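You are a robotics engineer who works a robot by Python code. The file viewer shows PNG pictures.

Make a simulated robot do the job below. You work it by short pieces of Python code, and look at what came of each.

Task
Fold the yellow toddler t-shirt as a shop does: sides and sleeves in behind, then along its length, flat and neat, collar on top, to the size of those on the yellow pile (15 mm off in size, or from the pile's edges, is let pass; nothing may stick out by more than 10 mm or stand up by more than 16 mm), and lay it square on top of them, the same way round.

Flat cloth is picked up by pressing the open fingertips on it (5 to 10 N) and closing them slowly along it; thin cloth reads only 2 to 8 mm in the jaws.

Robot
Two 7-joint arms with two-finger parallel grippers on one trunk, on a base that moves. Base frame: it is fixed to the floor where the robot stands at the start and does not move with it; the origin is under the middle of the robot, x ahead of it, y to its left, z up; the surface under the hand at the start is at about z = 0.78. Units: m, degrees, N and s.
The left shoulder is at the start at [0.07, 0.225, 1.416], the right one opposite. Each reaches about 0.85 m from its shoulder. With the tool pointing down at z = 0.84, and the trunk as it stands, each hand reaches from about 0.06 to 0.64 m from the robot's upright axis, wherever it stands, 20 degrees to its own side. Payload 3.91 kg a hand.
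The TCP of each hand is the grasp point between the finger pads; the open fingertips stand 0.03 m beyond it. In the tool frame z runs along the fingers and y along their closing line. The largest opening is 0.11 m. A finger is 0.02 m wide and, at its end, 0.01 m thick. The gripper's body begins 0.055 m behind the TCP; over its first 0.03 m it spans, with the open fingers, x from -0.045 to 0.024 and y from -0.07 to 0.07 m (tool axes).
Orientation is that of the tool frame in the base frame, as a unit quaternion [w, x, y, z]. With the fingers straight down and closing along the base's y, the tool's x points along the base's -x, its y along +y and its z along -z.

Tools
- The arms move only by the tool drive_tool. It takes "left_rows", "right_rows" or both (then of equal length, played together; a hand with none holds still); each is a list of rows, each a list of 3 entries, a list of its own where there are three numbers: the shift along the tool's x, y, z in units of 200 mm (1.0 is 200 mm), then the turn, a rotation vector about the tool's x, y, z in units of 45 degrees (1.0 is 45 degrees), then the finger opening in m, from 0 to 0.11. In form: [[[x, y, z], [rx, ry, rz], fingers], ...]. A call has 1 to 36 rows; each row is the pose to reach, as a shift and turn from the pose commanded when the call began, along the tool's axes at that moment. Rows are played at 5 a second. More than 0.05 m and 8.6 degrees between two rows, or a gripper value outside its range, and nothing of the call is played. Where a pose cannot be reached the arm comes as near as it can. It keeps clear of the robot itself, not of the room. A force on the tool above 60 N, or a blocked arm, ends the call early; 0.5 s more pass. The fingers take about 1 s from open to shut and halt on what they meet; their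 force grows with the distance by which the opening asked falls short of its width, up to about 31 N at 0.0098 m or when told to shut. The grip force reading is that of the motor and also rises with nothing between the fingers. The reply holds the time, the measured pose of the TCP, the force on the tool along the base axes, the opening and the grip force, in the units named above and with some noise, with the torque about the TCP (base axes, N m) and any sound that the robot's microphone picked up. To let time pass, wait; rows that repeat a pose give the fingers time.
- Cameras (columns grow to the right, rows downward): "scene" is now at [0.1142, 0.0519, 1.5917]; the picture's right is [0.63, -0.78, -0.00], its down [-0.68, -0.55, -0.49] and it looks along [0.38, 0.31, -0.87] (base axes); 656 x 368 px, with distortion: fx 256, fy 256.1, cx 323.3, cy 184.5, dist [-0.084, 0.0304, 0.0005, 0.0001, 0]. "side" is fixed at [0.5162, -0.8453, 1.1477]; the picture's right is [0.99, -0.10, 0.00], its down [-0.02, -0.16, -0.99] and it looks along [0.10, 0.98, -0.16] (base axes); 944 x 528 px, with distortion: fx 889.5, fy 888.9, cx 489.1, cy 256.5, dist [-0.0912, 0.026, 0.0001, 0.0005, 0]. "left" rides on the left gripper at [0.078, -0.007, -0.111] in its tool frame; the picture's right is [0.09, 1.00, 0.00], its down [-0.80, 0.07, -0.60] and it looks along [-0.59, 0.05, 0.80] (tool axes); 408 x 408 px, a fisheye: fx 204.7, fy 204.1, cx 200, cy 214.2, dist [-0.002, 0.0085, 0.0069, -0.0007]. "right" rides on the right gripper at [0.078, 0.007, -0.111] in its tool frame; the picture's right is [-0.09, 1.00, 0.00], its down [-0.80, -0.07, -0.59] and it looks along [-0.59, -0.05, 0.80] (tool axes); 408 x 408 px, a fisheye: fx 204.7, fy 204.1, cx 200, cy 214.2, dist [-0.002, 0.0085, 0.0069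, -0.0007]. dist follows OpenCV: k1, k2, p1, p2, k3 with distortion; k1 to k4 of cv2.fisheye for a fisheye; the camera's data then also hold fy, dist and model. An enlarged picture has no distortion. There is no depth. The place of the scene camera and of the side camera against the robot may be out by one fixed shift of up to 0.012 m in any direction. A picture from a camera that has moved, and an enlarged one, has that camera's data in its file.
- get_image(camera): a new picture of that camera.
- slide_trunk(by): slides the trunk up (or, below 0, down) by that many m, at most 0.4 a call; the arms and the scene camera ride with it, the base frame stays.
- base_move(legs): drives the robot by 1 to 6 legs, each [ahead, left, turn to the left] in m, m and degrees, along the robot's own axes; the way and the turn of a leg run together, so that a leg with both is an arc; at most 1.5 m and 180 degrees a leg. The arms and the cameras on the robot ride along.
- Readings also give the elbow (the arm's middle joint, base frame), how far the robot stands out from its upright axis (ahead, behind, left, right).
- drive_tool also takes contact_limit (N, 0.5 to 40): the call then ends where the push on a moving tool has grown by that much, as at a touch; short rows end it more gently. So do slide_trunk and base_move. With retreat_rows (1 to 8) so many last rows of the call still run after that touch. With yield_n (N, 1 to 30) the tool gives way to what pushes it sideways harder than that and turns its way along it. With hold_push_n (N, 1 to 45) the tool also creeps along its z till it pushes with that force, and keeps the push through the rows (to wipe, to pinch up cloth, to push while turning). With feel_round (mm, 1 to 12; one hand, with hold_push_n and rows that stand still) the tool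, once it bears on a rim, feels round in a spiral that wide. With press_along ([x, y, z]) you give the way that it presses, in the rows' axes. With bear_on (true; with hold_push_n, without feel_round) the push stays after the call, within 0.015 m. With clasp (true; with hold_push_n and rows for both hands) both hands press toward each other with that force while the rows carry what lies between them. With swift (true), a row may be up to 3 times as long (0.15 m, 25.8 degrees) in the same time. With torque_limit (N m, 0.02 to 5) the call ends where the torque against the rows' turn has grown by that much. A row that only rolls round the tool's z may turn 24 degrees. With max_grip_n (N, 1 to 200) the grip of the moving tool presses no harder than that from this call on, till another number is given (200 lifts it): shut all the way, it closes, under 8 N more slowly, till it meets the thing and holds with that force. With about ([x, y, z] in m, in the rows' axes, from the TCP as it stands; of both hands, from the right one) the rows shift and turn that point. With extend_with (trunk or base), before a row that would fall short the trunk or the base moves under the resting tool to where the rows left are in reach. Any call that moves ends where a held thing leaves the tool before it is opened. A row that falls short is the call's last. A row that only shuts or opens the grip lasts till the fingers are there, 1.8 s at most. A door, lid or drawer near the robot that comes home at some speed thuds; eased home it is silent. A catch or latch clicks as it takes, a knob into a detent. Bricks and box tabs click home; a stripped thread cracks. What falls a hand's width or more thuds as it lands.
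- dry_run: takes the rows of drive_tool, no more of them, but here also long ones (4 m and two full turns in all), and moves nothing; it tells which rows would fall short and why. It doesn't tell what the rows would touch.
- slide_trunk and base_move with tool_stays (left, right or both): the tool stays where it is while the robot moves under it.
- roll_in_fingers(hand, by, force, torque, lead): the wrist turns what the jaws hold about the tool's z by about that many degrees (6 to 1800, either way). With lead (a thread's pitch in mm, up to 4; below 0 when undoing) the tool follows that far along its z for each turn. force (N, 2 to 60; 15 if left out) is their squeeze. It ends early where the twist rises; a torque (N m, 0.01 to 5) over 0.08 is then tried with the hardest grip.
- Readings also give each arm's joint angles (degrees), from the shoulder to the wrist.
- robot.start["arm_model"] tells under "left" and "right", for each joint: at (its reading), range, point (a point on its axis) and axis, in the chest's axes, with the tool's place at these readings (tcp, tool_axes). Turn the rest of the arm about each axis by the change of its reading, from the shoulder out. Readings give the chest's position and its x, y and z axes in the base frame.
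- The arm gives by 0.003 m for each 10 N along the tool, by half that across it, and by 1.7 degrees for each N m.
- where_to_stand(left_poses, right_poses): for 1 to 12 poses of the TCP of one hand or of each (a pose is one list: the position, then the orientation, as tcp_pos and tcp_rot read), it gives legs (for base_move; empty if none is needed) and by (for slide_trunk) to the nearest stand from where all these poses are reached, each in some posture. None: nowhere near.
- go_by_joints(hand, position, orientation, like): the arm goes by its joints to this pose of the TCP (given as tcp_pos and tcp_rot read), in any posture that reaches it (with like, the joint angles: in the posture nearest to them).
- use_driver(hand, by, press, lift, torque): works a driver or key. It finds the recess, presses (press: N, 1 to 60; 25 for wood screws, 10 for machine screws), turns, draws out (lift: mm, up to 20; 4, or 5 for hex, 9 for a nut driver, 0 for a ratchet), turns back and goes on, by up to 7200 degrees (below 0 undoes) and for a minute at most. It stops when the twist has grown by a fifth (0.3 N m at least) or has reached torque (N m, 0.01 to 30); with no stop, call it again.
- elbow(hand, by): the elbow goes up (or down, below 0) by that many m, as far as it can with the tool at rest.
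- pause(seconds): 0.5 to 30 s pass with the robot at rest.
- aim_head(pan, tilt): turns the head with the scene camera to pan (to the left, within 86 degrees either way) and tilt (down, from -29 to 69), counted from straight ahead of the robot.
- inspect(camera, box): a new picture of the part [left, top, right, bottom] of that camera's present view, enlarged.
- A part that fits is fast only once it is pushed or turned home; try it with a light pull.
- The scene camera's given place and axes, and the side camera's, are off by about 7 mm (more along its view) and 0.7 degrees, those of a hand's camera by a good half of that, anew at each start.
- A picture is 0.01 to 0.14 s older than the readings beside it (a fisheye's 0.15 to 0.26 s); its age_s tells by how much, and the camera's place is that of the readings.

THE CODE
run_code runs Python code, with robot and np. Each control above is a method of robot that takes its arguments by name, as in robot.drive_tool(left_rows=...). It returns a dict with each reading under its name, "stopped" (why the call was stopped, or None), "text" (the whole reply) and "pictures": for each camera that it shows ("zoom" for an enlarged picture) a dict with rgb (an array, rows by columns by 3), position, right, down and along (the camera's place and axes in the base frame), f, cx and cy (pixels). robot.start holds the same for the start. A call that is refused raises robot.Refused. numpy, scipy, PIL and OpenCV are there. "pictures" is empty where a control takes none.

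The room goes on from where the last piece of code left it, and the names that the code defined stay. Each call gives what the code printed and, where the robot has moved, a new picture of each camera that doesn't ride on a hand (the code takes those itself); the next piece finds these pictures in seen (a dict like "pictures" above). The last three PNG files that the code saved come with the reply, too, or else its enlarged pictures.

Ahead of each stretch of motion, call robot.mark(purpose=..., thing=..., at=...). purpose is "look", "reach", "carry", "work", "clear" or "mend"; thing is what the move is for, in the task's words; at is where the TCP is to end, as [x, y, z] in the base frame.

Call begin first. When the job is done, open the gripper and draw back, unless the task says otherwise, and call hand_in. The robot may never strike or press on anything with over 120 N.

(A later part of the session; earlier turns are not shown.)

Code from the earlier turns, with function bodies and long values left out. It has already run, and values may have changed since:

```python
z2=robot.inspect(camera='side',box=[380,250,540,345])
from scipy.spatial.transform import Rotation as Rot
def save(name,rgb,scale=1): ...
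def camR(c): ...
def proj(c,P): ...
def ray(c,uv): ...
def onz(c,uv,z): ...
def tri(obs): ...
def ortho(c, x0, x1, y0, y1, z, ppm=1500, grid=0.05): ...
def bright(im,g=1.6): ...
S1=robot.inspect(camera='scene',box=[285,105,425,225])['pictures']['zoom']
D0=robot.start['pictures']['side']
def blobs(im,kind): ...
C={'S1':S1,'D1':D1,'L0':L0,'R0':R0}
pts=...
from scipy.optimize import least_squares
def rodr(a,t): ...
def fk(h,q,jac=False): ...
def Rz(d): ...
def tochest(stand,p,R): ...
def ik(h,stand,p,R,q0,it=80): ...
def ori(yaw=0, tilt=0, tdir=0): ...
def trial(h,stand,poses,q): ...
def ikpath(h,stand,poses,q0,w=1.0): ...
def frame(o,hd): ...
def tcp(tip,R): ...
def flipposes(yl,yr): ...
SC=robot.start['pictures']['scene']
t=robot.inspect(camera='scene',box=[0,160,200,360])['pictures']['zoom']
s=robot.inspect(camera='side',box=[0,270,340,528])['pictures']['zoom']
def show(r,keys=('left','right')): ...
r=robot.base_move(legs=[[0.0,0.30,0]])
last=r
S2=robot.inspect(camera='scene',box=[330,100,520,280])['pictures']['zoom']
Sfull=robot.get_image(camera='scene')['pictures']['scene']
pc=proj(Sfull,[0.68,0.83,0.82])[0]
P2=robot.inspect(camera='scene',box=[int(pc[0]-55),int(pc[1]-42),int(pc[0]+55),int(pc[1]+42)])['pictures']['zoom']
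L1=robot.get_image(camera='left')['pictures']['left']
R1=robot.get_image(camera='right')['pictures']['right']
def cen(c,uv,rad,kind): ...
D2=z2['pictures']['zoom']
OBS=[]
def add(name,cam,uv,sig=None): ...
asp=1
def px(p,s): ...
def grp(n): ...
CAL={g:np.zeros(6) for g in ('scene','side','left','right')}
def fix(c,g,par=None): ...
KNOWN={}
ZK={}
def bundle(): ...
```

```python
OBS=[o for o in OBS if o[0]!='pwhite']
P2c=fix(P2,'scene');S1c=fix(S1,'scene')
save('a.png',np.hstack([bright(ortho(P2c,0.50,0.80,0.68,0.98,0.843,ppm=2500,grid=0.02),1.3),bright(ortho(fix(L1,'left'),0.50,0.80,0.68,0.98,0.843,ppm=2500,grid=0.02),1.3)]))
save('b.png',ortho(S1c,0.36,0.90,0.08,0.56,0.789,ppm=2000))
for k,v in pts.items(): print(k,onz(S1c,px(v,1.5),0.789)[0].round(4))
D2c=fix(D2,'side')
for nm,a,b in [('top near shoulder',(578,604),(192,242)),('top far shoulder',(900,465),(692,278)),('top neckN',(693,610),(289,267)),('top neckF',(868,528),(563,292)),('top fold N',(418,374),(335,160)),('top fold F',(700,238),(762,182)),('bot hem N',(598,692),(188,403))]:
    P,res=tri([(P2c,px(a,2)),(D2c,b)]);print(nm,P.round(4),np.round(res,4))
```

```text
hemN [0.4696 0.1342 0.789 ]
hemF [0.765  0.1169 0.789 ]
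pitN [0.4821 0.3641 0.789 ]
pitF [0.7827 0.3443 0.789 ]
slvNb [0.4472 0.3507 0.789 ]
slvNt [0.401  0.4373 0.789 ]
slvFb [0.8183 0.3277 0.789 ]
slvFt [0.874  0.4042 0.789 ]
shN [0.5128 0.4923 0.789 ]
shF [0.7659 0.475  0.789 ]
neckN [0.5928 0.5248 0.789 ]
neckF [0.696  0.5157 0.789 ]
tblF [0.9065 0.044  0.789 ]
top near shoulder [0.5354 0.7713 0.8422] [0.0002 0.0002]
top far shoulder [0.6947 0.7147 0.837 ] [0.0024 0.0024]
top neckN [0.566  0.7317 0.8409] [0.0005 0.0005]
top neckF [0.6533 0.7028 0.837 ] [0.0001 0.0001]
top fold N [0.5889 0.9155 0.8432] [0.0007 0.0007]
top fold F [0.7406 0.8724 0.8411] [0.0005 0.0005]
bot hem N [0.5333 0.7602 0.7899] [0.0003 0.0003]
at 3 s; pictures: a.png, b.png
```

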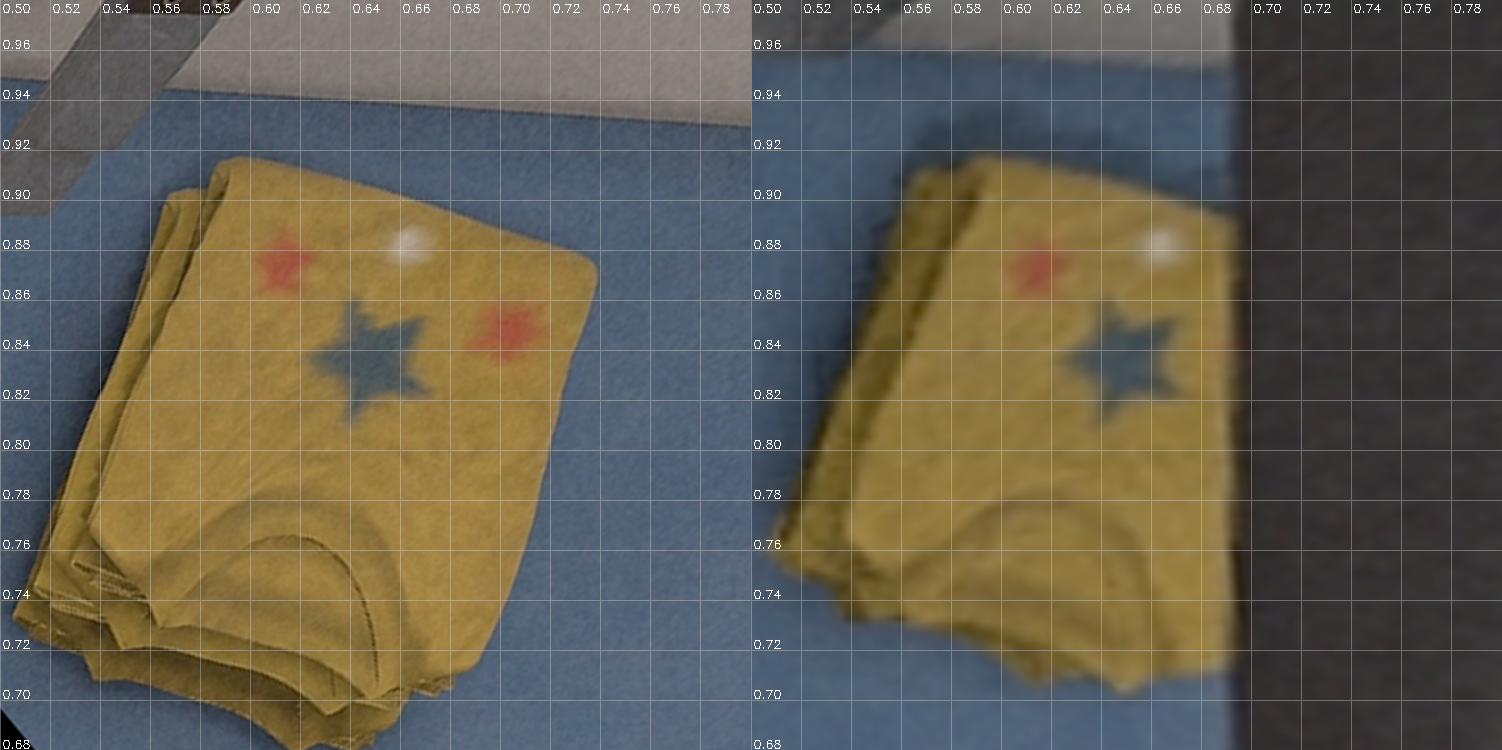

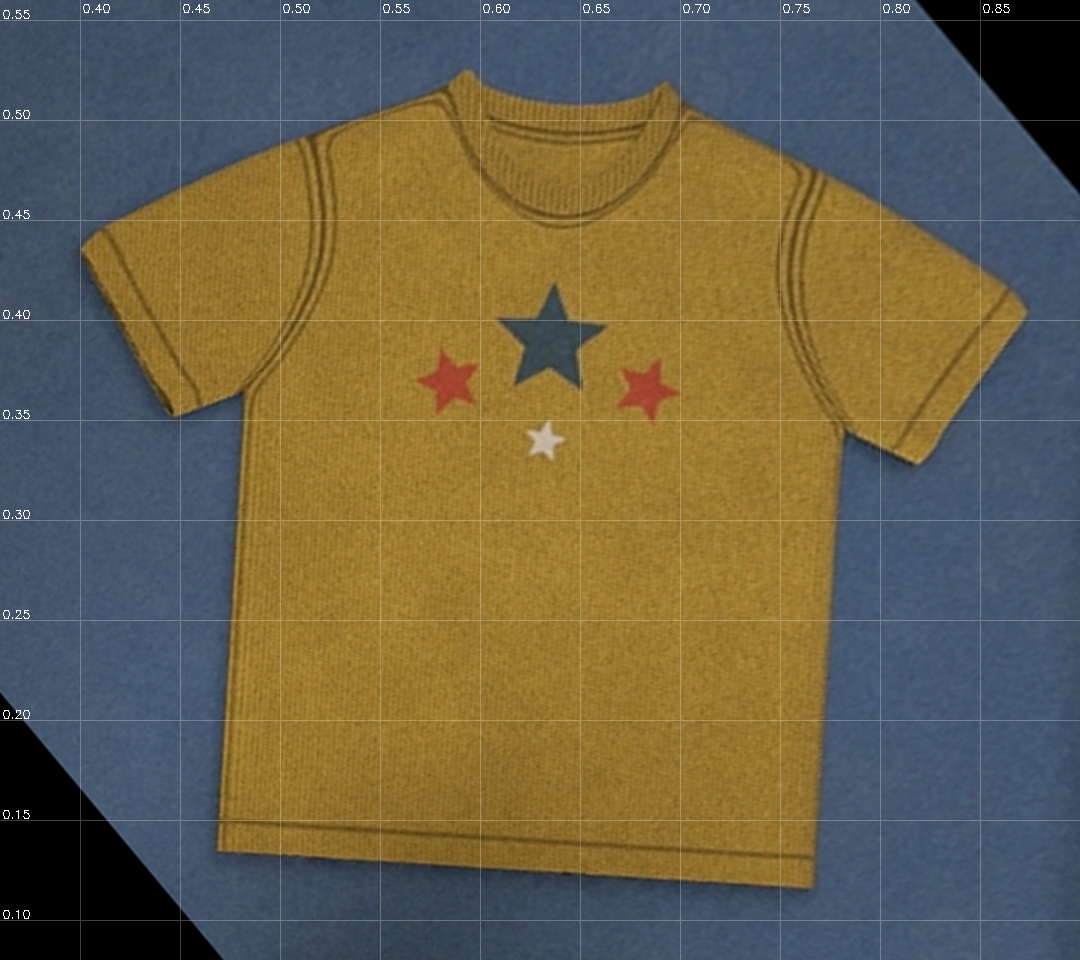

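```python
from scipy.interpolate import PchipInterpolator, CubicSpline
from scipy.spatial.transform import Slerp
def q2R(q): return Rot.from_quat([q[1],q[2],q[3],q[0]]).as_matrix()
def R2q(R):
    x,y,z,w=Rot.from_matrix(R).as_quat();return [float(w),float(x),float(y),float(z)]
def cur(h): return np.array(last[h+'_tcp_pos'],float),q2R(last[h+'_tcp_rot'])
def stand_now():
    b=last['robot x, y, heading'];c=last['chest position'];return (c[0],c[1],b[2],c[2])
def torows(h,poses,start=None):
    p0,R0=start or cur(h)
    return [[(R0.T@(p-p0)/0.2).tolist(),(np.degrees(Rot.from_matrix(R0.T@R).as_rotvec())/45).tolist(),float(np.clip(w,0,0.11))] for p,R,w in poses]
def ease(n,a=0.25,b=0.25):
    t=(np.arange(n)+.5)/n;v=np.ones(n)
    if a: v*=np.sin(np.clip(t/a,0,1)*np.pi/2)
    if b: v*=np.sin(np.clip((1-t)/b,0,1)*np.pi/2)
    return np.cumsum(v)/v.sum()
def path(wps,n,ts=None,a=0.25,b=0.25):
    # wps: (p,R,w) with the start first; smooth curve, n rows
    P=np.array([w[0] for w in wps]);Rs=Rot.from_matrix([w[1] for w in wps]);W=np.array([w[2] for w in wps])
    if ts is None:
        d=np.maximum(np.linalg.norm(np.diff(P,axis=0),axis=1),0.33*(Rs[:-1].inv()*Rs[1:]).magnitude())+1e-4;ts=np.r_[0,np.cumsum(d)]
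    ts=np.array(ts,float);ts=ts/ts[-1];s=np.clip(ease(n,a,b),0,1)
    pp=PchipInterpolator(ts,P)(s);rr=Slerp(ts,Rs)(s).as_matrix();ww=np.interp(s,ts,W)
    return list(zip(pp,rr,ww))
def steps(h,poses):
    p,R=cur(h);md=ma=0
    for p2,R2,w in poses:
        md=max(md,np.linalg.norm(p2-p));ma=max(ma,np.degrees(Rot.from_matrix(R.T@R2).magnitude()));p,R=p2,R2
    return round(md,4),round(ma,1)
def kw(L,R):
    k={}
    if L is not None:k['left_rows']=torows('left',L)
    if R is not None:k['right_rows']=torows('right',R)
    return k
def dry(L=None,R=None):
    print('steps',L and steps('left',L),R and steps('right',R));r=robot.dry_run(**kw(L,R));print(r['text'][:1500]);return r
def go(L=None,R=None,**k):
    global last
    r=robot.drive_tool(**kw(L,R),**k);last=r;show(r);return r
def here(h,w=None):
    p,R=cur(h);return (p,R,last[h+'_width'] if w is None else w)
ZT=0.786
A0=frame((0.617,0.1255),86.3)
Rp=ori(86.3)
pL=A0(-0.203,0.291,ZT+0.03);pR=A0(-0.126,0.018,ZT+0.03)
up=np.array([0,0,1.])
Lp=path([here('left'),(pL+up*0.17+[0,0.08,0],ori(60),0.05),(pL+up*0.035,Rp,0.036)],22)
Rq=path([here('right'),(pR+up*0.13+[0,0.02,0],ori(60),0.05),(pR+up*0.035,Rp,0.034)],22)
dry(Lp,Rq)
for h,ps in(('left',Lp),('right',Rq)):
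    o=ikpath(h,stand_now(),[(p,R) for p,R,w in ps],last[h+'_joint angles'])
    for x in o[::4]+o[-1:]: print(h,x[0].round(0),round(x[1],3),round(x[2],1),x[3][3].round(2))
```

```text
steps (np.float64(0.028), np.float64(4.9)) (np.float64(0.018), np.float64(4.8))
left hand would fall short: row 10, 11, 12, 13, 14, 15, 16, 17, 18, 19, 20, 21, 22 (row 10: joint 1, 7 at its end (1 is at the shoulder); short by 0.019 m and 4.0 degrees; another posture of the arm reaches the last pose; with extend_with the robot looks for a place from which the rows are in reach)
right hand would fall short: row 2, 3, 4, 5, 6, 7, 8, 9, 10, 11, 12, 13, 14, 15, 16, 17, 18, 19, 20, 21, 22 (row 2: the arm would meet the robot's body; short by 0.006 m and 2.0 degrees; another posture of the arm reaches the last pose; with extend_with the robot looks for a place from which the rows are in reach)
left [-18. 109.  -4. 105. -63.  12. 110.] 0.0 0.0 [0.12 0.81 1.5 ]
left [-36. 118.  10. 111. -56.  12. 140.] 0.0 0.0 [0.17 0.79 1.52]
left [-63. 122.  37. 110. -57.   4. 169.] 0.003 1.7 [0.23 0.77 1.48]
left [-63. 116.  26. 116. -33.  -3. 169.] 0.055 23.5 [0.2  0.79 1.46]
left [-63. 105.  12. 126. -10. -18. 169.] 0.135 34.8 [0.15 0.81 1.44]
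left [-63.  90.   6. 128.  -6. -20. 169.] 0.218 34.8 [0.08 0.82 1.4 ]
left [  9.   9. -18.  75. -51. -75. 153.] 0.0 0.0 [0.14 0.56 1.13]
right [  12.   -6.  -31.   97.    5. -111.   27.] 0.0 0.0 [0.15 0.11 1.13]
right [  12.   -4.  -26.   96.    4. -109.    8.] 0.0 0.0 [0.15 0.1  1.13]
right [  11.   -3.  -19.   93.    2. -105.  -16.] 0.0 0.0 [0.15 0.1  1.13]
right [ 10.  -3. -13.  87.  -4. -98. -36.] 0.0 0.0 [0.14 0.09 1.12]
right [ 10.  -1.  -9.  79. -13. -89. -50.] 0.0 0.0 [0.14 0.08 1.12]
right [ 12.   2. -11.  68. -20. -79. -55.] 0.0 0.0 [0.16 0.07 1.13]
right [ 13.   2. -11.  67. -21. -79. -55.] 0.0 0.0 [0.16 0.07 1.13]
at 3 s; pictures: scene, side
```

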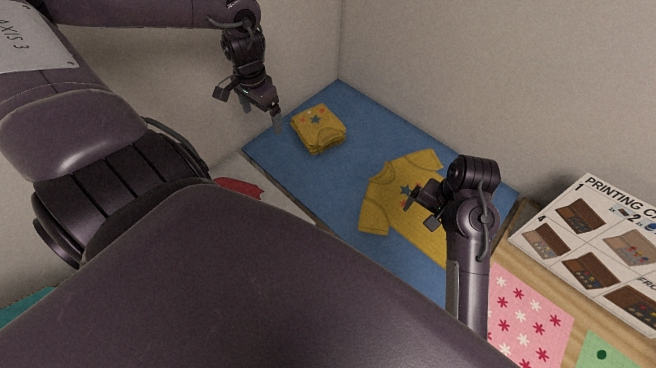

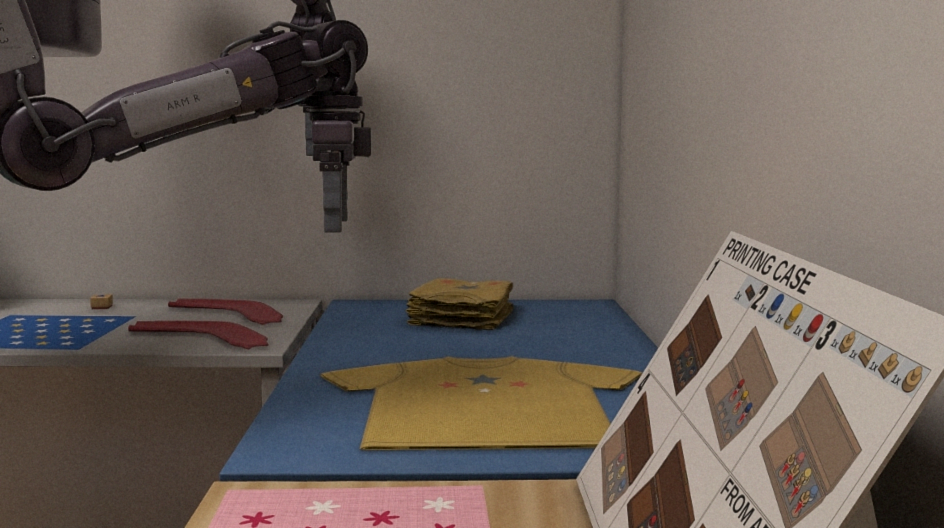

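```python
def dry(L=None,R=None):
    r=robot.dry_run(**kw(L,R));print('steps',L and steps('left',L),R and steps('right',R),'|',r['text'][:900]);return r
Rq=path([here('right'),(pR+up*0.15+[0,0.06,0],ori(0),0.08),(pR+up*0.08,ori(45),0.05),(pR+up*0.035,Rp,0.034)],24)
dry(None,Rq)
Rq2=path([here('right'),(pR+up*0.15+[0,0.06,0],ori(0),0.08),(pR+up*0.08,ori(-45),0.05),(pR+up*0.035,ori(86.3-180),0.034)],24)
dry(None,Rq2)
A1=frame((0.60,0.24),80)
for yaw in (90,-90):
  for T in (45,60,75):
    pre=[(pR+up*0.15+[0,0.06,0],ori(0),0.08),(pR+up*0.08,ori(yaw/2),0.05),(pR,ori(yaw-3.7),0.0)]
    seq=[]
    for fr,hd,u,z,t in [(A0,86,-0.135,0.06,T*0.3),(A0,86,-0.16,0.2,T*0.7),(A1,80,-0.22,0.37,T),(A1,80,-0.1,0.25,T*0.7),(A1,80,0.0,0.15,35),(A1,80,0.10,0.04,30),(A1,80,0.06,0.01,10)]:
        Rr=ori(yaw+hd-90,t,hd-90);seq.append((tcp(fr(u,0.02,ZT+z),Rr),Rr,0.0))
    print(yaw,T);dry(None,pre+seq)
```

```text
steps None (np.float64(0.029), np.float64(5.5)) | every row is in reach
steps None (np.float64(0.0304), np.float64(5.9)) | every row is in reach
90 45
steps None (np.float64(0.2331), np.float64(45.0)) | right hand would fall short: row 6, 9, 10 (row 6: the arm would meet the robot's body; short by 0.016 m and 1.0 degrees; the last pose is in reach with the trunk moved by -0.1 m; with extend_with the robot looks for a place from which the rows are in reach)
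90 60
steps None (np.float64(0.2314), np.float64(45.0)) | right hand would fall short: row 6, 7, 9, 10 (row 6: the arm would meet the robot's body; short by 0.093 m and 8.0 degrees; the last pose is in reach with the trunk moved by -0.1 m; with extend_with the robot looks for a place from which the rows are in reach)
90 75
steps None (np.float64(0.2291), np.float64(45.0)) | right hand would fall short: row 6, 9, 10 (row 6: joint 6 at its end (1 is at the shoulder); short by 0.052 m and 6.0 degrees; the last pose is in reach with the trunk moved by -0.1 m; with extend_with the robot looks for a place from which the rows are in reach)
-90 45
steps None (np.float64(0.2331), np.float64(48.7)) | right hand would fall short: row 6, 9, 10 (row 6: joint 6, 7 at its end (1 is at the shoulder); short by 0.004 m and 0.0 degrees; the last pose is in reach with the trunk moved by -0.1 m; with extend_with the robot looks for a place from which the rows are in reach)
-90 60
steps None (np.float64(0.2314), np.float64(48.7)) | right hand would fall short: row 6, 9, 10 (row 6: joint 6, 7 at its end (1 is at the shoulder); short by 0.047 m and 4.0 degrees; the last pose is in reach with the trunk moved by -0.1 m; with extend_with the robot looks for a place from which the rows are in reach)
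-90 75
steps None (np.float64(0.2291), np.float64(48.7)) | right hand would fall short: row 6, 7, 9, 10 (row 6: the arm would meet the robot's body; short by 0.092 m and 10.0 degrees; the last pose is in reach with the trunk moved by -0.1 m; with extend_with the robot looks for a place from which the rows are in reach)
at 3 s; pictures: scene, side
```

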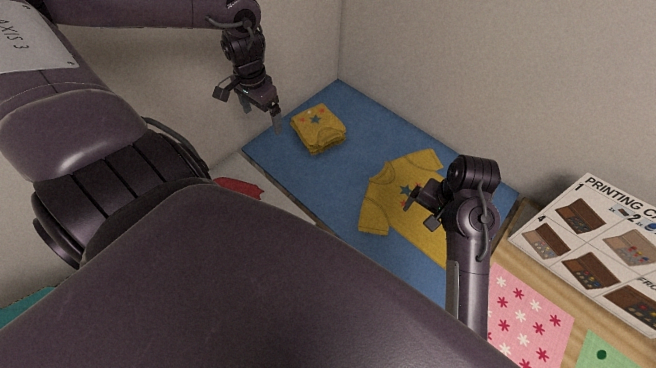

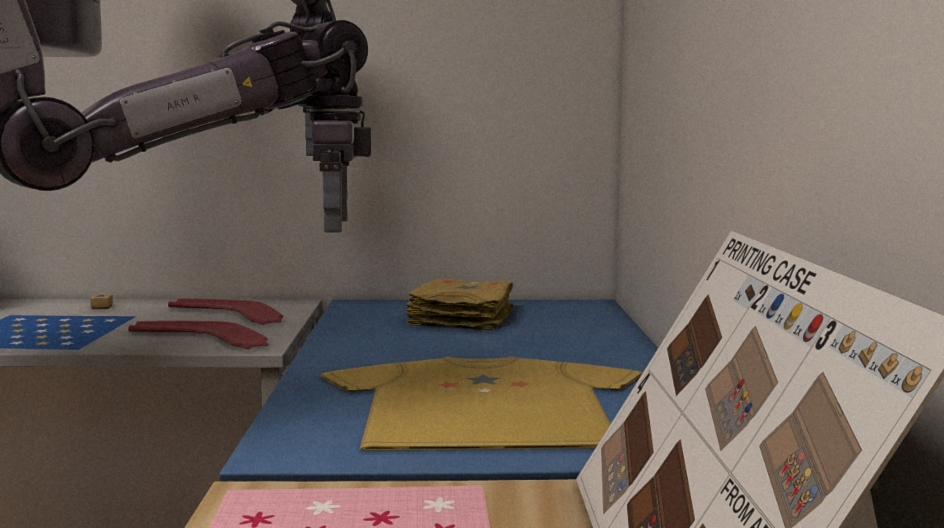

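```python
M=np.diag([1.,-1,1])
def mirror(p,R): return np.array([p[0],2*0.3005-p[1],p[2]]), M@R@M
def flipseq(hand,T,A1,yaw=90):
    out=[]
    for fr,hd,u,z,t in ([(A0,86,-0.126,0,0),(A0,86,-0.135,0.06,T*0.2),(A0,86,-0.13,0.2,T*0.7),(A1,80,-0.19,0.30,T),(A1,80,-0.235,0.37,T),(A1,80,-0.15,0.29,T*0.85)] if hand=='right' else
                        [(A0,86,-0.203,0,0),(A0,86,-0.2,0.1,T*0.2),(A0,86,-0.15,0.28,T*0.7),(A1,80,-0.19,0.38,T),(A1,80,-0.235,0.45,T),(A1,80,-0.15,0.37,T*0.85)]):
        Rr=ori(yaw+hd-90,t,hd-90);out.append((tcp(fr(u,0.02 if hand=='right' else 0.29,ZT+z),Rr),Rr))
    return out
for dx in (0.06,0.11):
  for T in (40,55,70):
    for hand,yaw in (('right',90),('left',90)):
        s=[(p+[dx,0,0],R) for p,R in flipseq(hand,T,A1,yaw)]
        if hand=='left': s=[mirror(p,R) for p,R in s]
        y0=45 if hand=='right' else -45
        pre=[(s[0][0]+up*0.15,ori(0),0.08),(s[0][0]+up*0.08,ori(y0),0.05)]
        print(dx,T,hand,end=' ');dry(None,pre+[(p,R,0.0) for p,R in s])
```

```text
0.06 40 right steps None (np.float64(0.1966), np.float64(45.0)) | every row is in reach
0.06 40 left steps None (np.float64(0.1813), np.float64(45.0)) | right hand would fall short: row 6 (row 6: the arm would meet the robot's body; short by 0.009 m and 1.0 degrees; another posture of the arm reaches the last pose; with extend_with the robot looks for a place from which the rows are in reach)
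0.06 55 right steps None (np.float64(0.1966), np.float64(45.0)) | right hand would fall short: row 7, 8 (row 7: the arm would meet the robot's body; short by 0.063 m and 0.0 degrees; another posture of the arm reaches the last pose; with extend_with the robot looks for a place from which the rows are in reach)
0.06 55 left steps None (np.float64(0.1779), np.float64(45.0)) | right hand would fall short: row 7, 8 (row 7: joint 5, 7 at its end (1 is at the shoulder); short by 0.03 m and 0.0 degrees; another posture of the arm reaches the last pose; with extend_with the robot looks for a place from which the rows are in reach)
0.06 70 right steps None (np.float64(0.1966), np.float64(45.0)) | right hand would fall short: row 7 (row 7: the arm would meet the robot's body; short by 0.016 m and 0.0 degrees; another posture of the arm reaches the last pose; with extend_with the robot looks for a place from which the rows are in reach)
0.06 70 left steps None (np.float64(0.1741), np.float64(45.0)) | every row is in reach
0.11 40 right steps None (np.float64(0.2281), np.float64(45.0)) | right hand would fall short: row 3 (row 3: the arm is stretched; short by 0.022 m and 11.0 degrees; another posture of the arm reaches the last pose; with extend_with the robot looks for a place from which the rows are in reach)
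0.11 40 left steps None (np.float64(0.1813), np.float64(45.0)) | right hand would fall short: row 6 (row 6: the arm would meet the robot's body; short by 0.02 m and 2.0 degrees; another posture of the arm reaches the last pose; with extend_with the robot looks for a place from which the rows are in reach)
0.11 55 right steps None (np.float64(0.2281), np.float64(45.0)) | right hand would fall short: row 3, 7, 8 (row 3: the arm is stretched; short by 0.022 m and 11.0 degrees; another posture of the arm reaches the last pose; with extend_with the robot looks for a place from which the rows are in reach)
0.11 55 left steps None (np.float64(0.1779), np.float64(45.0)) | right hand would fall short: row 7 (row 7: joint 5, 7 at its end (1 is at the shoulder); short by 0.016 m and 0.0 degrees; another posture of the arm reaches the last pose; with extend_with the robot looks for a place from which the rows are in reach)
0.11 70 right steps None (np.float64(0.2281), np.float64(45.0)) | right hand would fall short: row 3 (row 3: the arm is stretched; short by 0.022 m and 11.0 degrees; another posture of the arm reaches the last pose; with extend_with the robot looks for a place from which the rows are in reach)
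0.11 70 left steps None (np.float64(0.1777), np.float64(45.0)) | every row is in reach
at 3 s; pictures: scene, side
```

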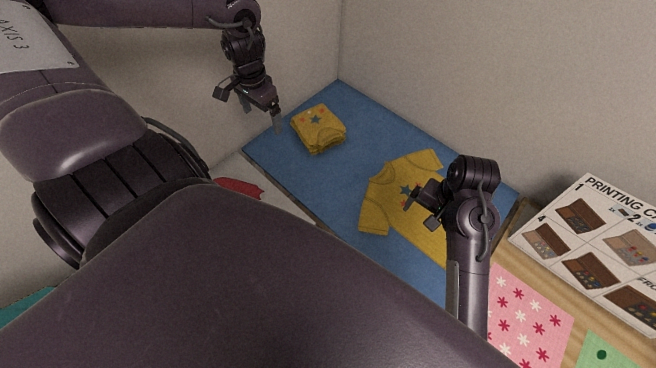

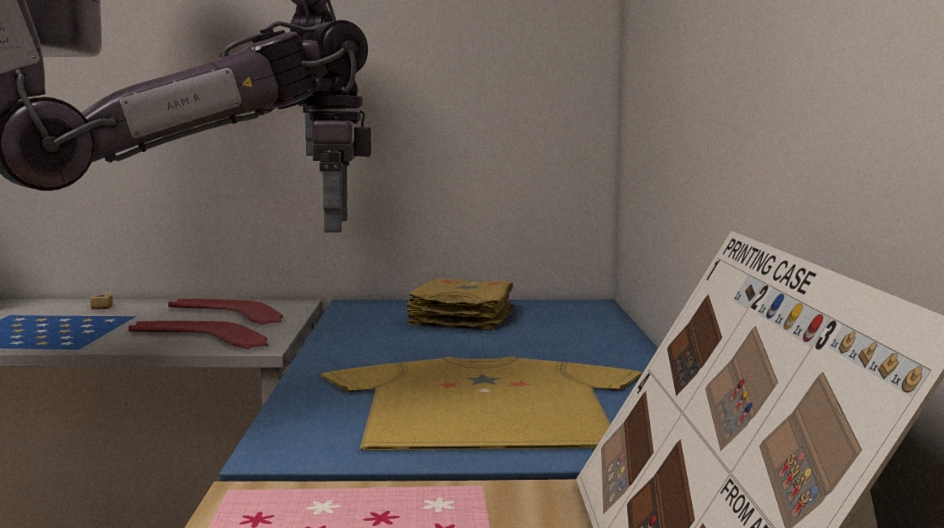

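```python
(qg,ep,er,W),=ikpath('left',stand_now(),[(pL+up*0.075,Rp)],[5,5,-22,78,0,-80,100]);print(qg.round(0),ep,er,W[3])
q0=np.array(last['left_joint angles']);st=stand_now()
for s in np.linspace(0,1,7):
    p,R,pts_=fk('left',q0+(qg-q0)*s);o=np.array([st[0],st[1],st[3]]);print((p+o).round(2),(pts_[3]+o).round(2),R[:,2].round(2))
robot.mark(purpose='reach',thing='t-shirt hem corner',at=(pR+up*0.035).tolist())
go(None,Rq)
```

```text
[ -1.  -0. -15.  88.   1. -88. 100.] 1.9148369443086072e-07 7.566591503596822e-05 [0.0855905  0.51806168 1.1160183 ]
[0.37 0.78 1.12] [0.1  0.81 1.48] [ 0.  0. -1.]
[0.43 0.76 1.06] [0.09 0.82 1.4 ] [ 0.28 -0.04 -0.96]
[0.47 0.73 1.01] [0.08 0.8  1.31] [ 0.47  0.   -0.88]
[0.5  0.69 0.96] [0.07 0.76 1.23] [ 0.54  0.1  -0.84]
[0.5  0.64 0.92] [0.07 0.69 1.17] [ 0.46  0.18 -0.87]
[0.47 0.55 0.89] [0.08 0.61 1.13] [ 0.27  0.16 -0.95]
[0.43 0.43 0.89] [0.09 0.52 1.12] [ 0.  0. -1.]
t 8.2 stopped: None
left pos [0.377  0.7866 1.1183] rot [-0.001  0.002  1.    -0.002] F [-1.7, -0.1, 0.4] w 0.1099 g 0.1 q [-10.4, 104.2, -7.4, 104.6, -69.0, 9.1, 106.7]
right pos [0.4924 0.1524 0.8524] rot [-0.002 -0.685  0.729 -0.003] F [-0.4, 0.1, 0.2] w 0.035 g 0.1 q [16.6, 6.5, -15.0, 64.6, -42.4, -75.2, -32.4]
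base [0.003, 0.2982, 0.2] chest [0.005, 0.3026, 1.4154]
at 8 s; pictures: scene, side
```

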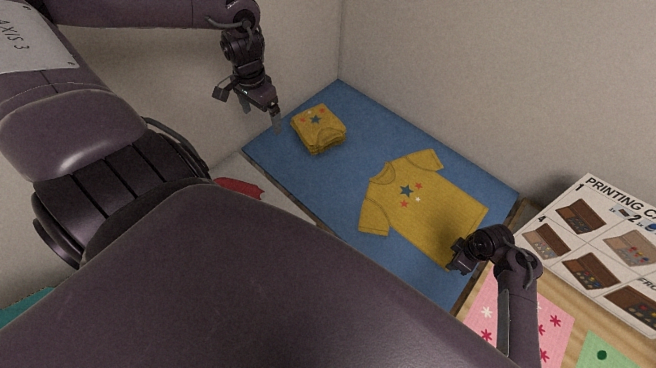

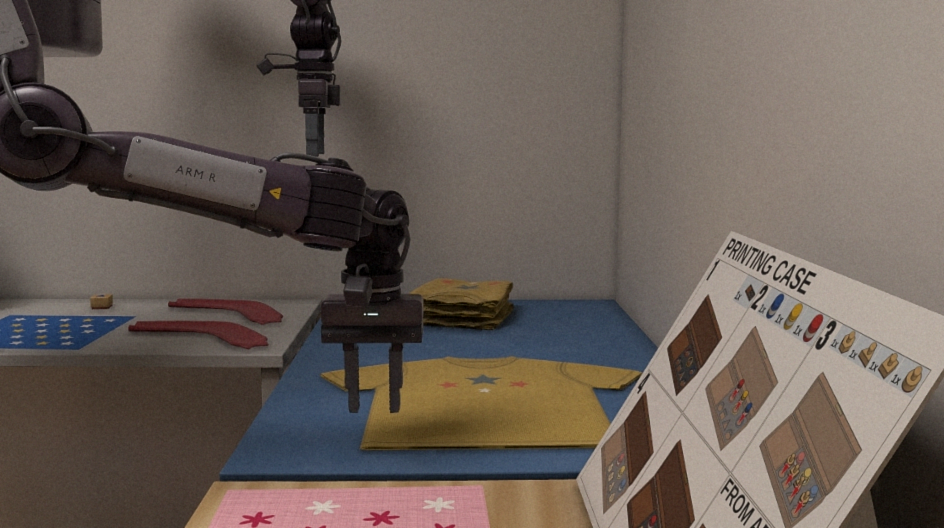

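```python
robot.mark(purpose='reach',thing='t-shirt sleeve tip',at=(pL+up*0.08).tolist())
last=robot.go_by_joints(hand='left',position=(pL+up*0.08).tolist(),orientation=R2q(Rp),like=[0,3,-17,88,0,-88,100]);show(last)
def grab(cam): return robot.get_image(camera=cam)['pictures'][cam]
def zoom(cam,box): return robot.inspect(camera=cam,box=[int(b) for b in box])['pictures']['zoom']
L2=grab('left');R2=grab('right')
Dz=zoom('side',[300,330,460,460])
save('a.png',np.hstack([L2['rgb'],R2['rgb']]),2)
save('b.png',np.hstack([ortho(fix(L2,'left'),0.36,0.56,0.32,0.52,0.789,ppm=3000,grid=0.02),ortho(fix(R2,'right'),0.42,0.62,0.08,0.28,0.789,ppm=3000,grid=0.02)]))
save('c.png',bright(Dz['rgb']))
```

```text
t 12.9 stopped: None
left pos [0.434  0.4293 0.896 ] rot [ 0.002 -0.683  0.73   0.001] F [-0.8, 3.2, 0.6] w 0.1099 g 0.1 q [-1.4, 0.7, -15.0, 90.3, -0.5, -88.5, 101.9]
right pos [0.4923 0.1516 0.8521] rot [-0.001 -0.685  0.729 -0.002] F [-1.3, -2.0, 0.8] w 0.035 g 0.0 q [16.6, 6.4, -15.1, 64.6, -42.3, -75.3, -32.3]
base [0.003, 0.2982, 0.2] chest [0.0051, 0.3, 1.4155]
at 13 s; pictures: scene, side, a.png, b.png, c.png
```

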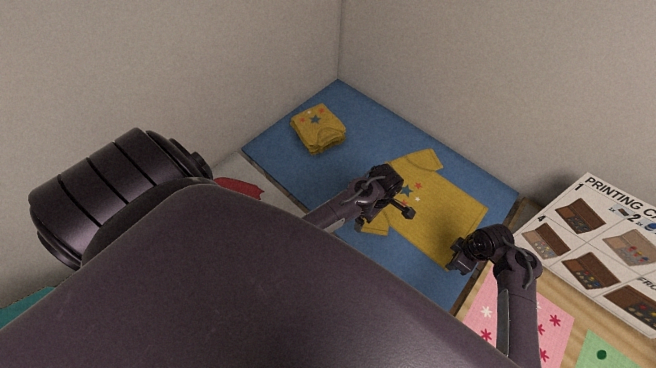

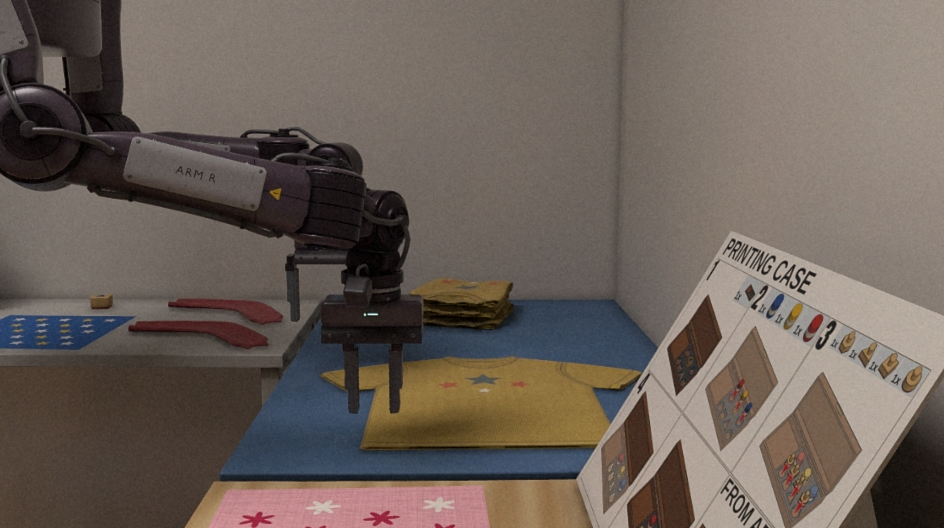

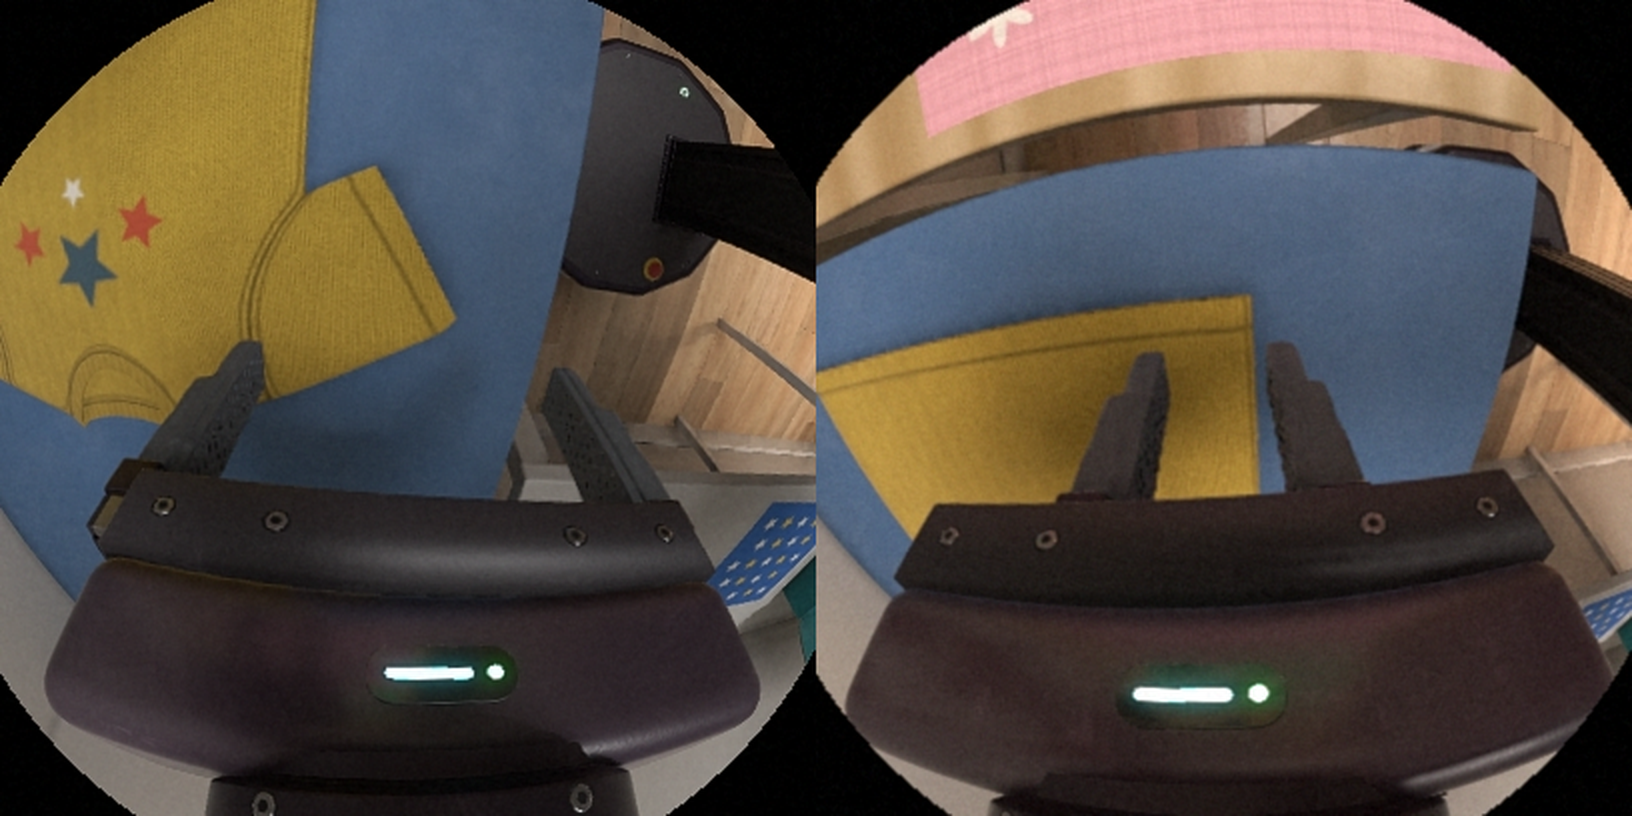

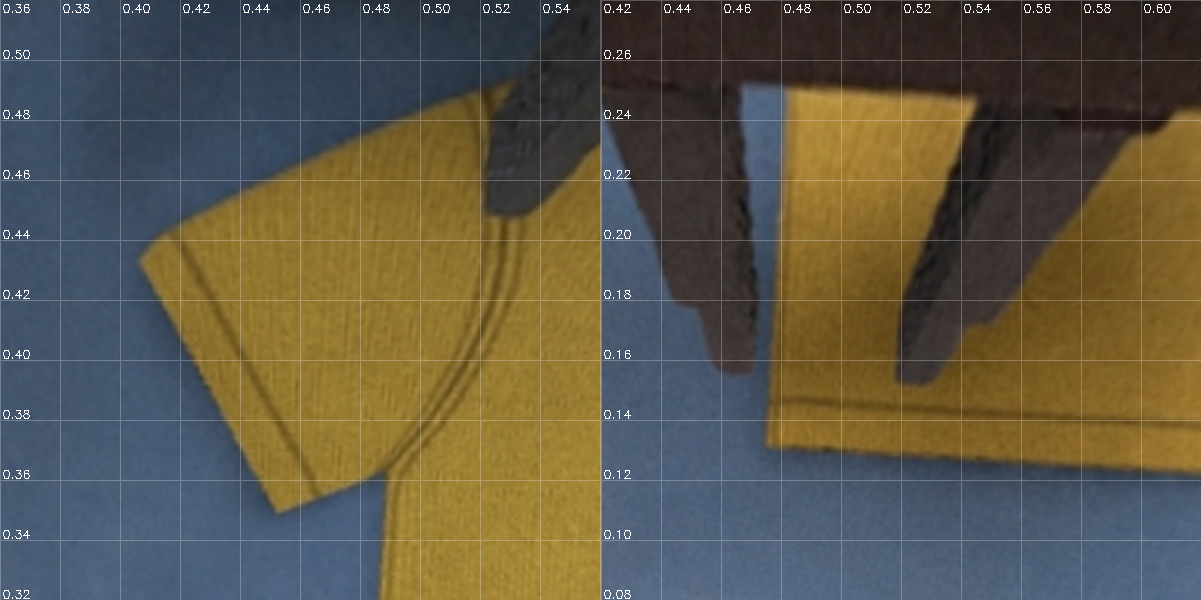

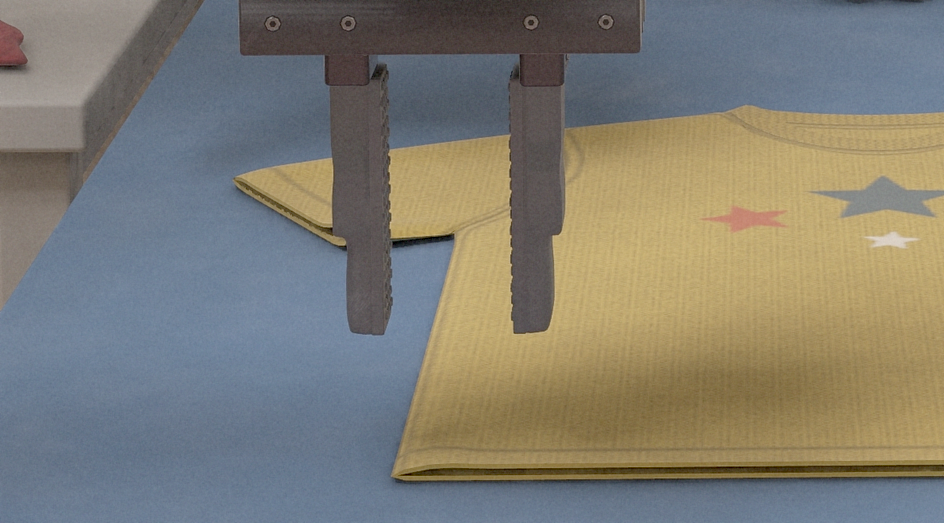

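```python
C.update(L2=L2,R2=R2,Dz=Dz)
asp=1
for k,uv,rad in [('redN',(70,111),14),('redF',(15,122),11),('white',(36,95.5),9),('blue',(43,133),20)]:
    kind='red' if 'red' in k else k;p=cen(L2,uv,rad,kind);add(k,'L2',p,0.7)
add('slvN','L2',px((456,319),2),0.8);add('slvNb','L2',px((377,165),2),0.8);add('neckN','L2',px((166,425),2),2);add('neckF','L2',px((85,426),2),1)
add('hemN','R2',px((1252-816,294),2),0.8);add('tblNR','R2',px((1537-816,172),2),1.0)
add('hemN','Dz',(391,476));add('slvN','Dz',(233,180))
p,R=cur('right');w=last['right_width']
KNOWN['f1']=p+R@[0.008,w/2+0.0045,0.03];KNOWN['f2']=p+R@[0.008,-w/2-0.0045,0.03]
add('f1','Dz',(367,334),4);add('f2','Dz',(532,333),4)
add('f1','R2',px((1282-816,343),2),1.2);add('f2','R2',px((1150-816,353),2),1.2)
p,R=cur('left');w=last['left_width']
KNOWN['f3']=p+R@[0.008,w/2+0.0045,0.03];KNOWN['f4']=p+R@[0.008,-w/2-0.0045,0.03]
add('f3','L2',px((561,368),2),1.2);add('f4','L2',px((249,342),2),1.2)
PTS=bundle()
S1c=fix(S1,'scene')
for k,v in pts.items(): print(k,onz(S1c,px(v,1.5),PTS['blue'][2])[0].round(4))
```

```text
scene [ -8.4  -0.7 -11.4] [ 0.25 -0.09  0.91]
side [ 1.8 -3.1 15.8] [-0.44 -0.15  0.18]
left [-3.4  1.2  6.9] [-0.03 -0.14  0.11]
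right [ 0.4  1.7 12.6] [-0.22 -0.13  0.15]
blue [0.639  0.3914 0.7849]
hemN [0.4742 0.1368 0.7836]
neckF [0.6991 0.5203 0.7843]
neckN [0.5961 0.5267 0.7843]
pblue [0.6542 0.8384 0.8368]
predF [0.7048 0.8471 0.8415]
predN [0.6159 0.8734 0.8419]
redF [0.6869 0.3667 0.7849]
redN [0.5886 0.3708 0.785 ]
slvN [0.4048 0.4396 0.7841]
slvNb [0.4516 0.3531 0.7851]
tblFL [0.9733 0.9674 0.7809]
tblFR [0.9139 0.0471 0.7811]
tblNL [0.3818 1.0029 0.782 ]
tblNR [0.3279 0.0819 0.7801]
white [0.6362 0.3415 0.785 ]
rms 0.736464464646947 [('slvN', 'R0', [-2.1, -0.8]), ('neckN', 'L0', [-0.3, 2.6]), ('neckF', 'S1', [-2.1, -0.3]), ('slvNb', 'L2', [-2.0, -0.3]), ('neckN', 'L2', [4.2, 2.5]), ('f1', 'Dz', [2.0, 0.4]), ('f1', 'R2', [-3.4, 0.8])]
hemN [0.4737 0.136  0.7849]
hemF [0.7691 0.1189 0.7849]
pitN [0.4861 0.3657 0.7849]
pitF [0.7869 0.3462 0.7849]
slvNb [0.4512 0.3522 0.7849]
slvNt [0.4051 0.4387 0.7849]
slvFb [0.8225 0.3297 0.7849]
slvFt [0.8782 0.4063 0.7849]
shN [0.5168 0.4938 0.7849]
shF [0.7701 0.477  0.7849]
neckN [0.5968 0.5264 0.7849]
neckF [0.7001 0.5176 0.7849]
tblF [0.9107 0.0462 0.7849]
at 13 s; pictures: none, as the robot has not moved
```

```python
ZT=0.781
A0=frame((0.6215,0.1272),86.4)
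pL=A0(-0.203,0.291,0.820);pR=A0(-0.126,0.018,0.820)
Lp=path([here('left'),(pL+up*0.02,Rp,0.036),(pL,Rp,0.036)],9,ts=[0,0.75,1])
Rq=path([here('right',0.035),(pR+up*0.012,Rp,0.035),(pR,Rp,0.035)],9)
robot.mark(purpose='reach',thing='t-shirt sleeve tip and hem corner',at=pL.tolist())
go(Lp,Rq)
def still(ws): return [[[0,0,0],[0,0,0],float(w)] for w in ws]
ws=[0.0355]*5+[0.032,0.028,0.024,0.020,0.016,0.012,0.008,0.004,0,0,0]
robot.mark(purpose='work',thing='pinch up the t-shirt',at=(pL-up*0.006).tolist())
last=robot.drive_tool(left_rows=still(ws),right_rows=still(ws),hold_push_n=7);print(last['text'])
L3=zoom('left',[150,130,260,240]);R3=zoom('right',[150,130,260,240]);Dz=zoom('side',[300,350,440,460])
save('a.png',np.hstack([L3['rgb'],R3['rgb']]),2);save('c.png',bright(Dz['rgb']))
```

```text
t 15.7 stopped: None
left pos [0.4359 0.43   0.8202] rot [-0.001 -0.683  0.73   0.001] F [-0.3, 0.5, 3.1] w 0.036 g 0.0 q [1.6, -0.5, -14.5, 74.6, 0.4, -76.2, 100.5]
right pos [0.4964 0.1545 0.8195] rot [-0.001 -0.685  0.729  0.003] F [-1.3, -1.6, 0.3] w 0.035 g 0.0 q [20.0, 6.8, -19.9, 55.5, -37.2, -68.4, -34.6]
base [0.003, 0.2982, 0.2] chest [0.0052, 0.3, 1.4155]
time: 22.9
left_tcp_pos: [0.4366, 0.4295, 0.8123]
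left_tcp_rot: [0.0, -0.686, 0.727, -0.002]
left_contact_force: [-0.3, 0.6, 6.6]
left_mean force: [-0.89, 0.6, 5.78]
left_torque: [-0.14, -0.03, 0.07]
left_width: 0.0026
left_grasp_force: 30.8
left_joint angles: [2.2, -0.9, -14.2, 72.5, 0.8, -74.4, 100.3]
left_elbow: [0.102, 0.515, 1.117]
right_tcp_pos: [0.498, 0.1547, 0.8123]
right_tcp_rot: [0.002, -0.684, 0.73, 0.001]
right_contact_force: [-1.5, 1.8, 8.9]
right_mean force: [0.02, -0.91, 6.27]
right_torque: [-0.16, -0.07, -0.12]
right_width: 0.0038
right_grasp_force: 30.8
right_joint angles: [21.0, 6.8, -21.3, 53.1, -35.7, -66.3, -35.2]
right_elbow: [0.194, 0.046, 1.144]
left joints allow a turn about the tool's z of: [360.0, -50.0]
right joints allow a turn about the tool's z of: [120.0, -240.0]
trunk travel left (down, up): [-0.911, 0.029]
robot x, y, heading: [0.003, 0.2982, 0.2]
stands out: [0.56, 0.26, 0.28, 0.32]
chest position: [0.0036, 0.3002, 1.4156]
chest axes: [[1.0, -0.0033, -0.0022], [0.0033, 1.0, 0.0001], [0.0022, -0.0001, 1.0]]
head pan, tilt: [39.0, 60.2]
at 23 s; pictures: scene, side, a.png, c.png
```

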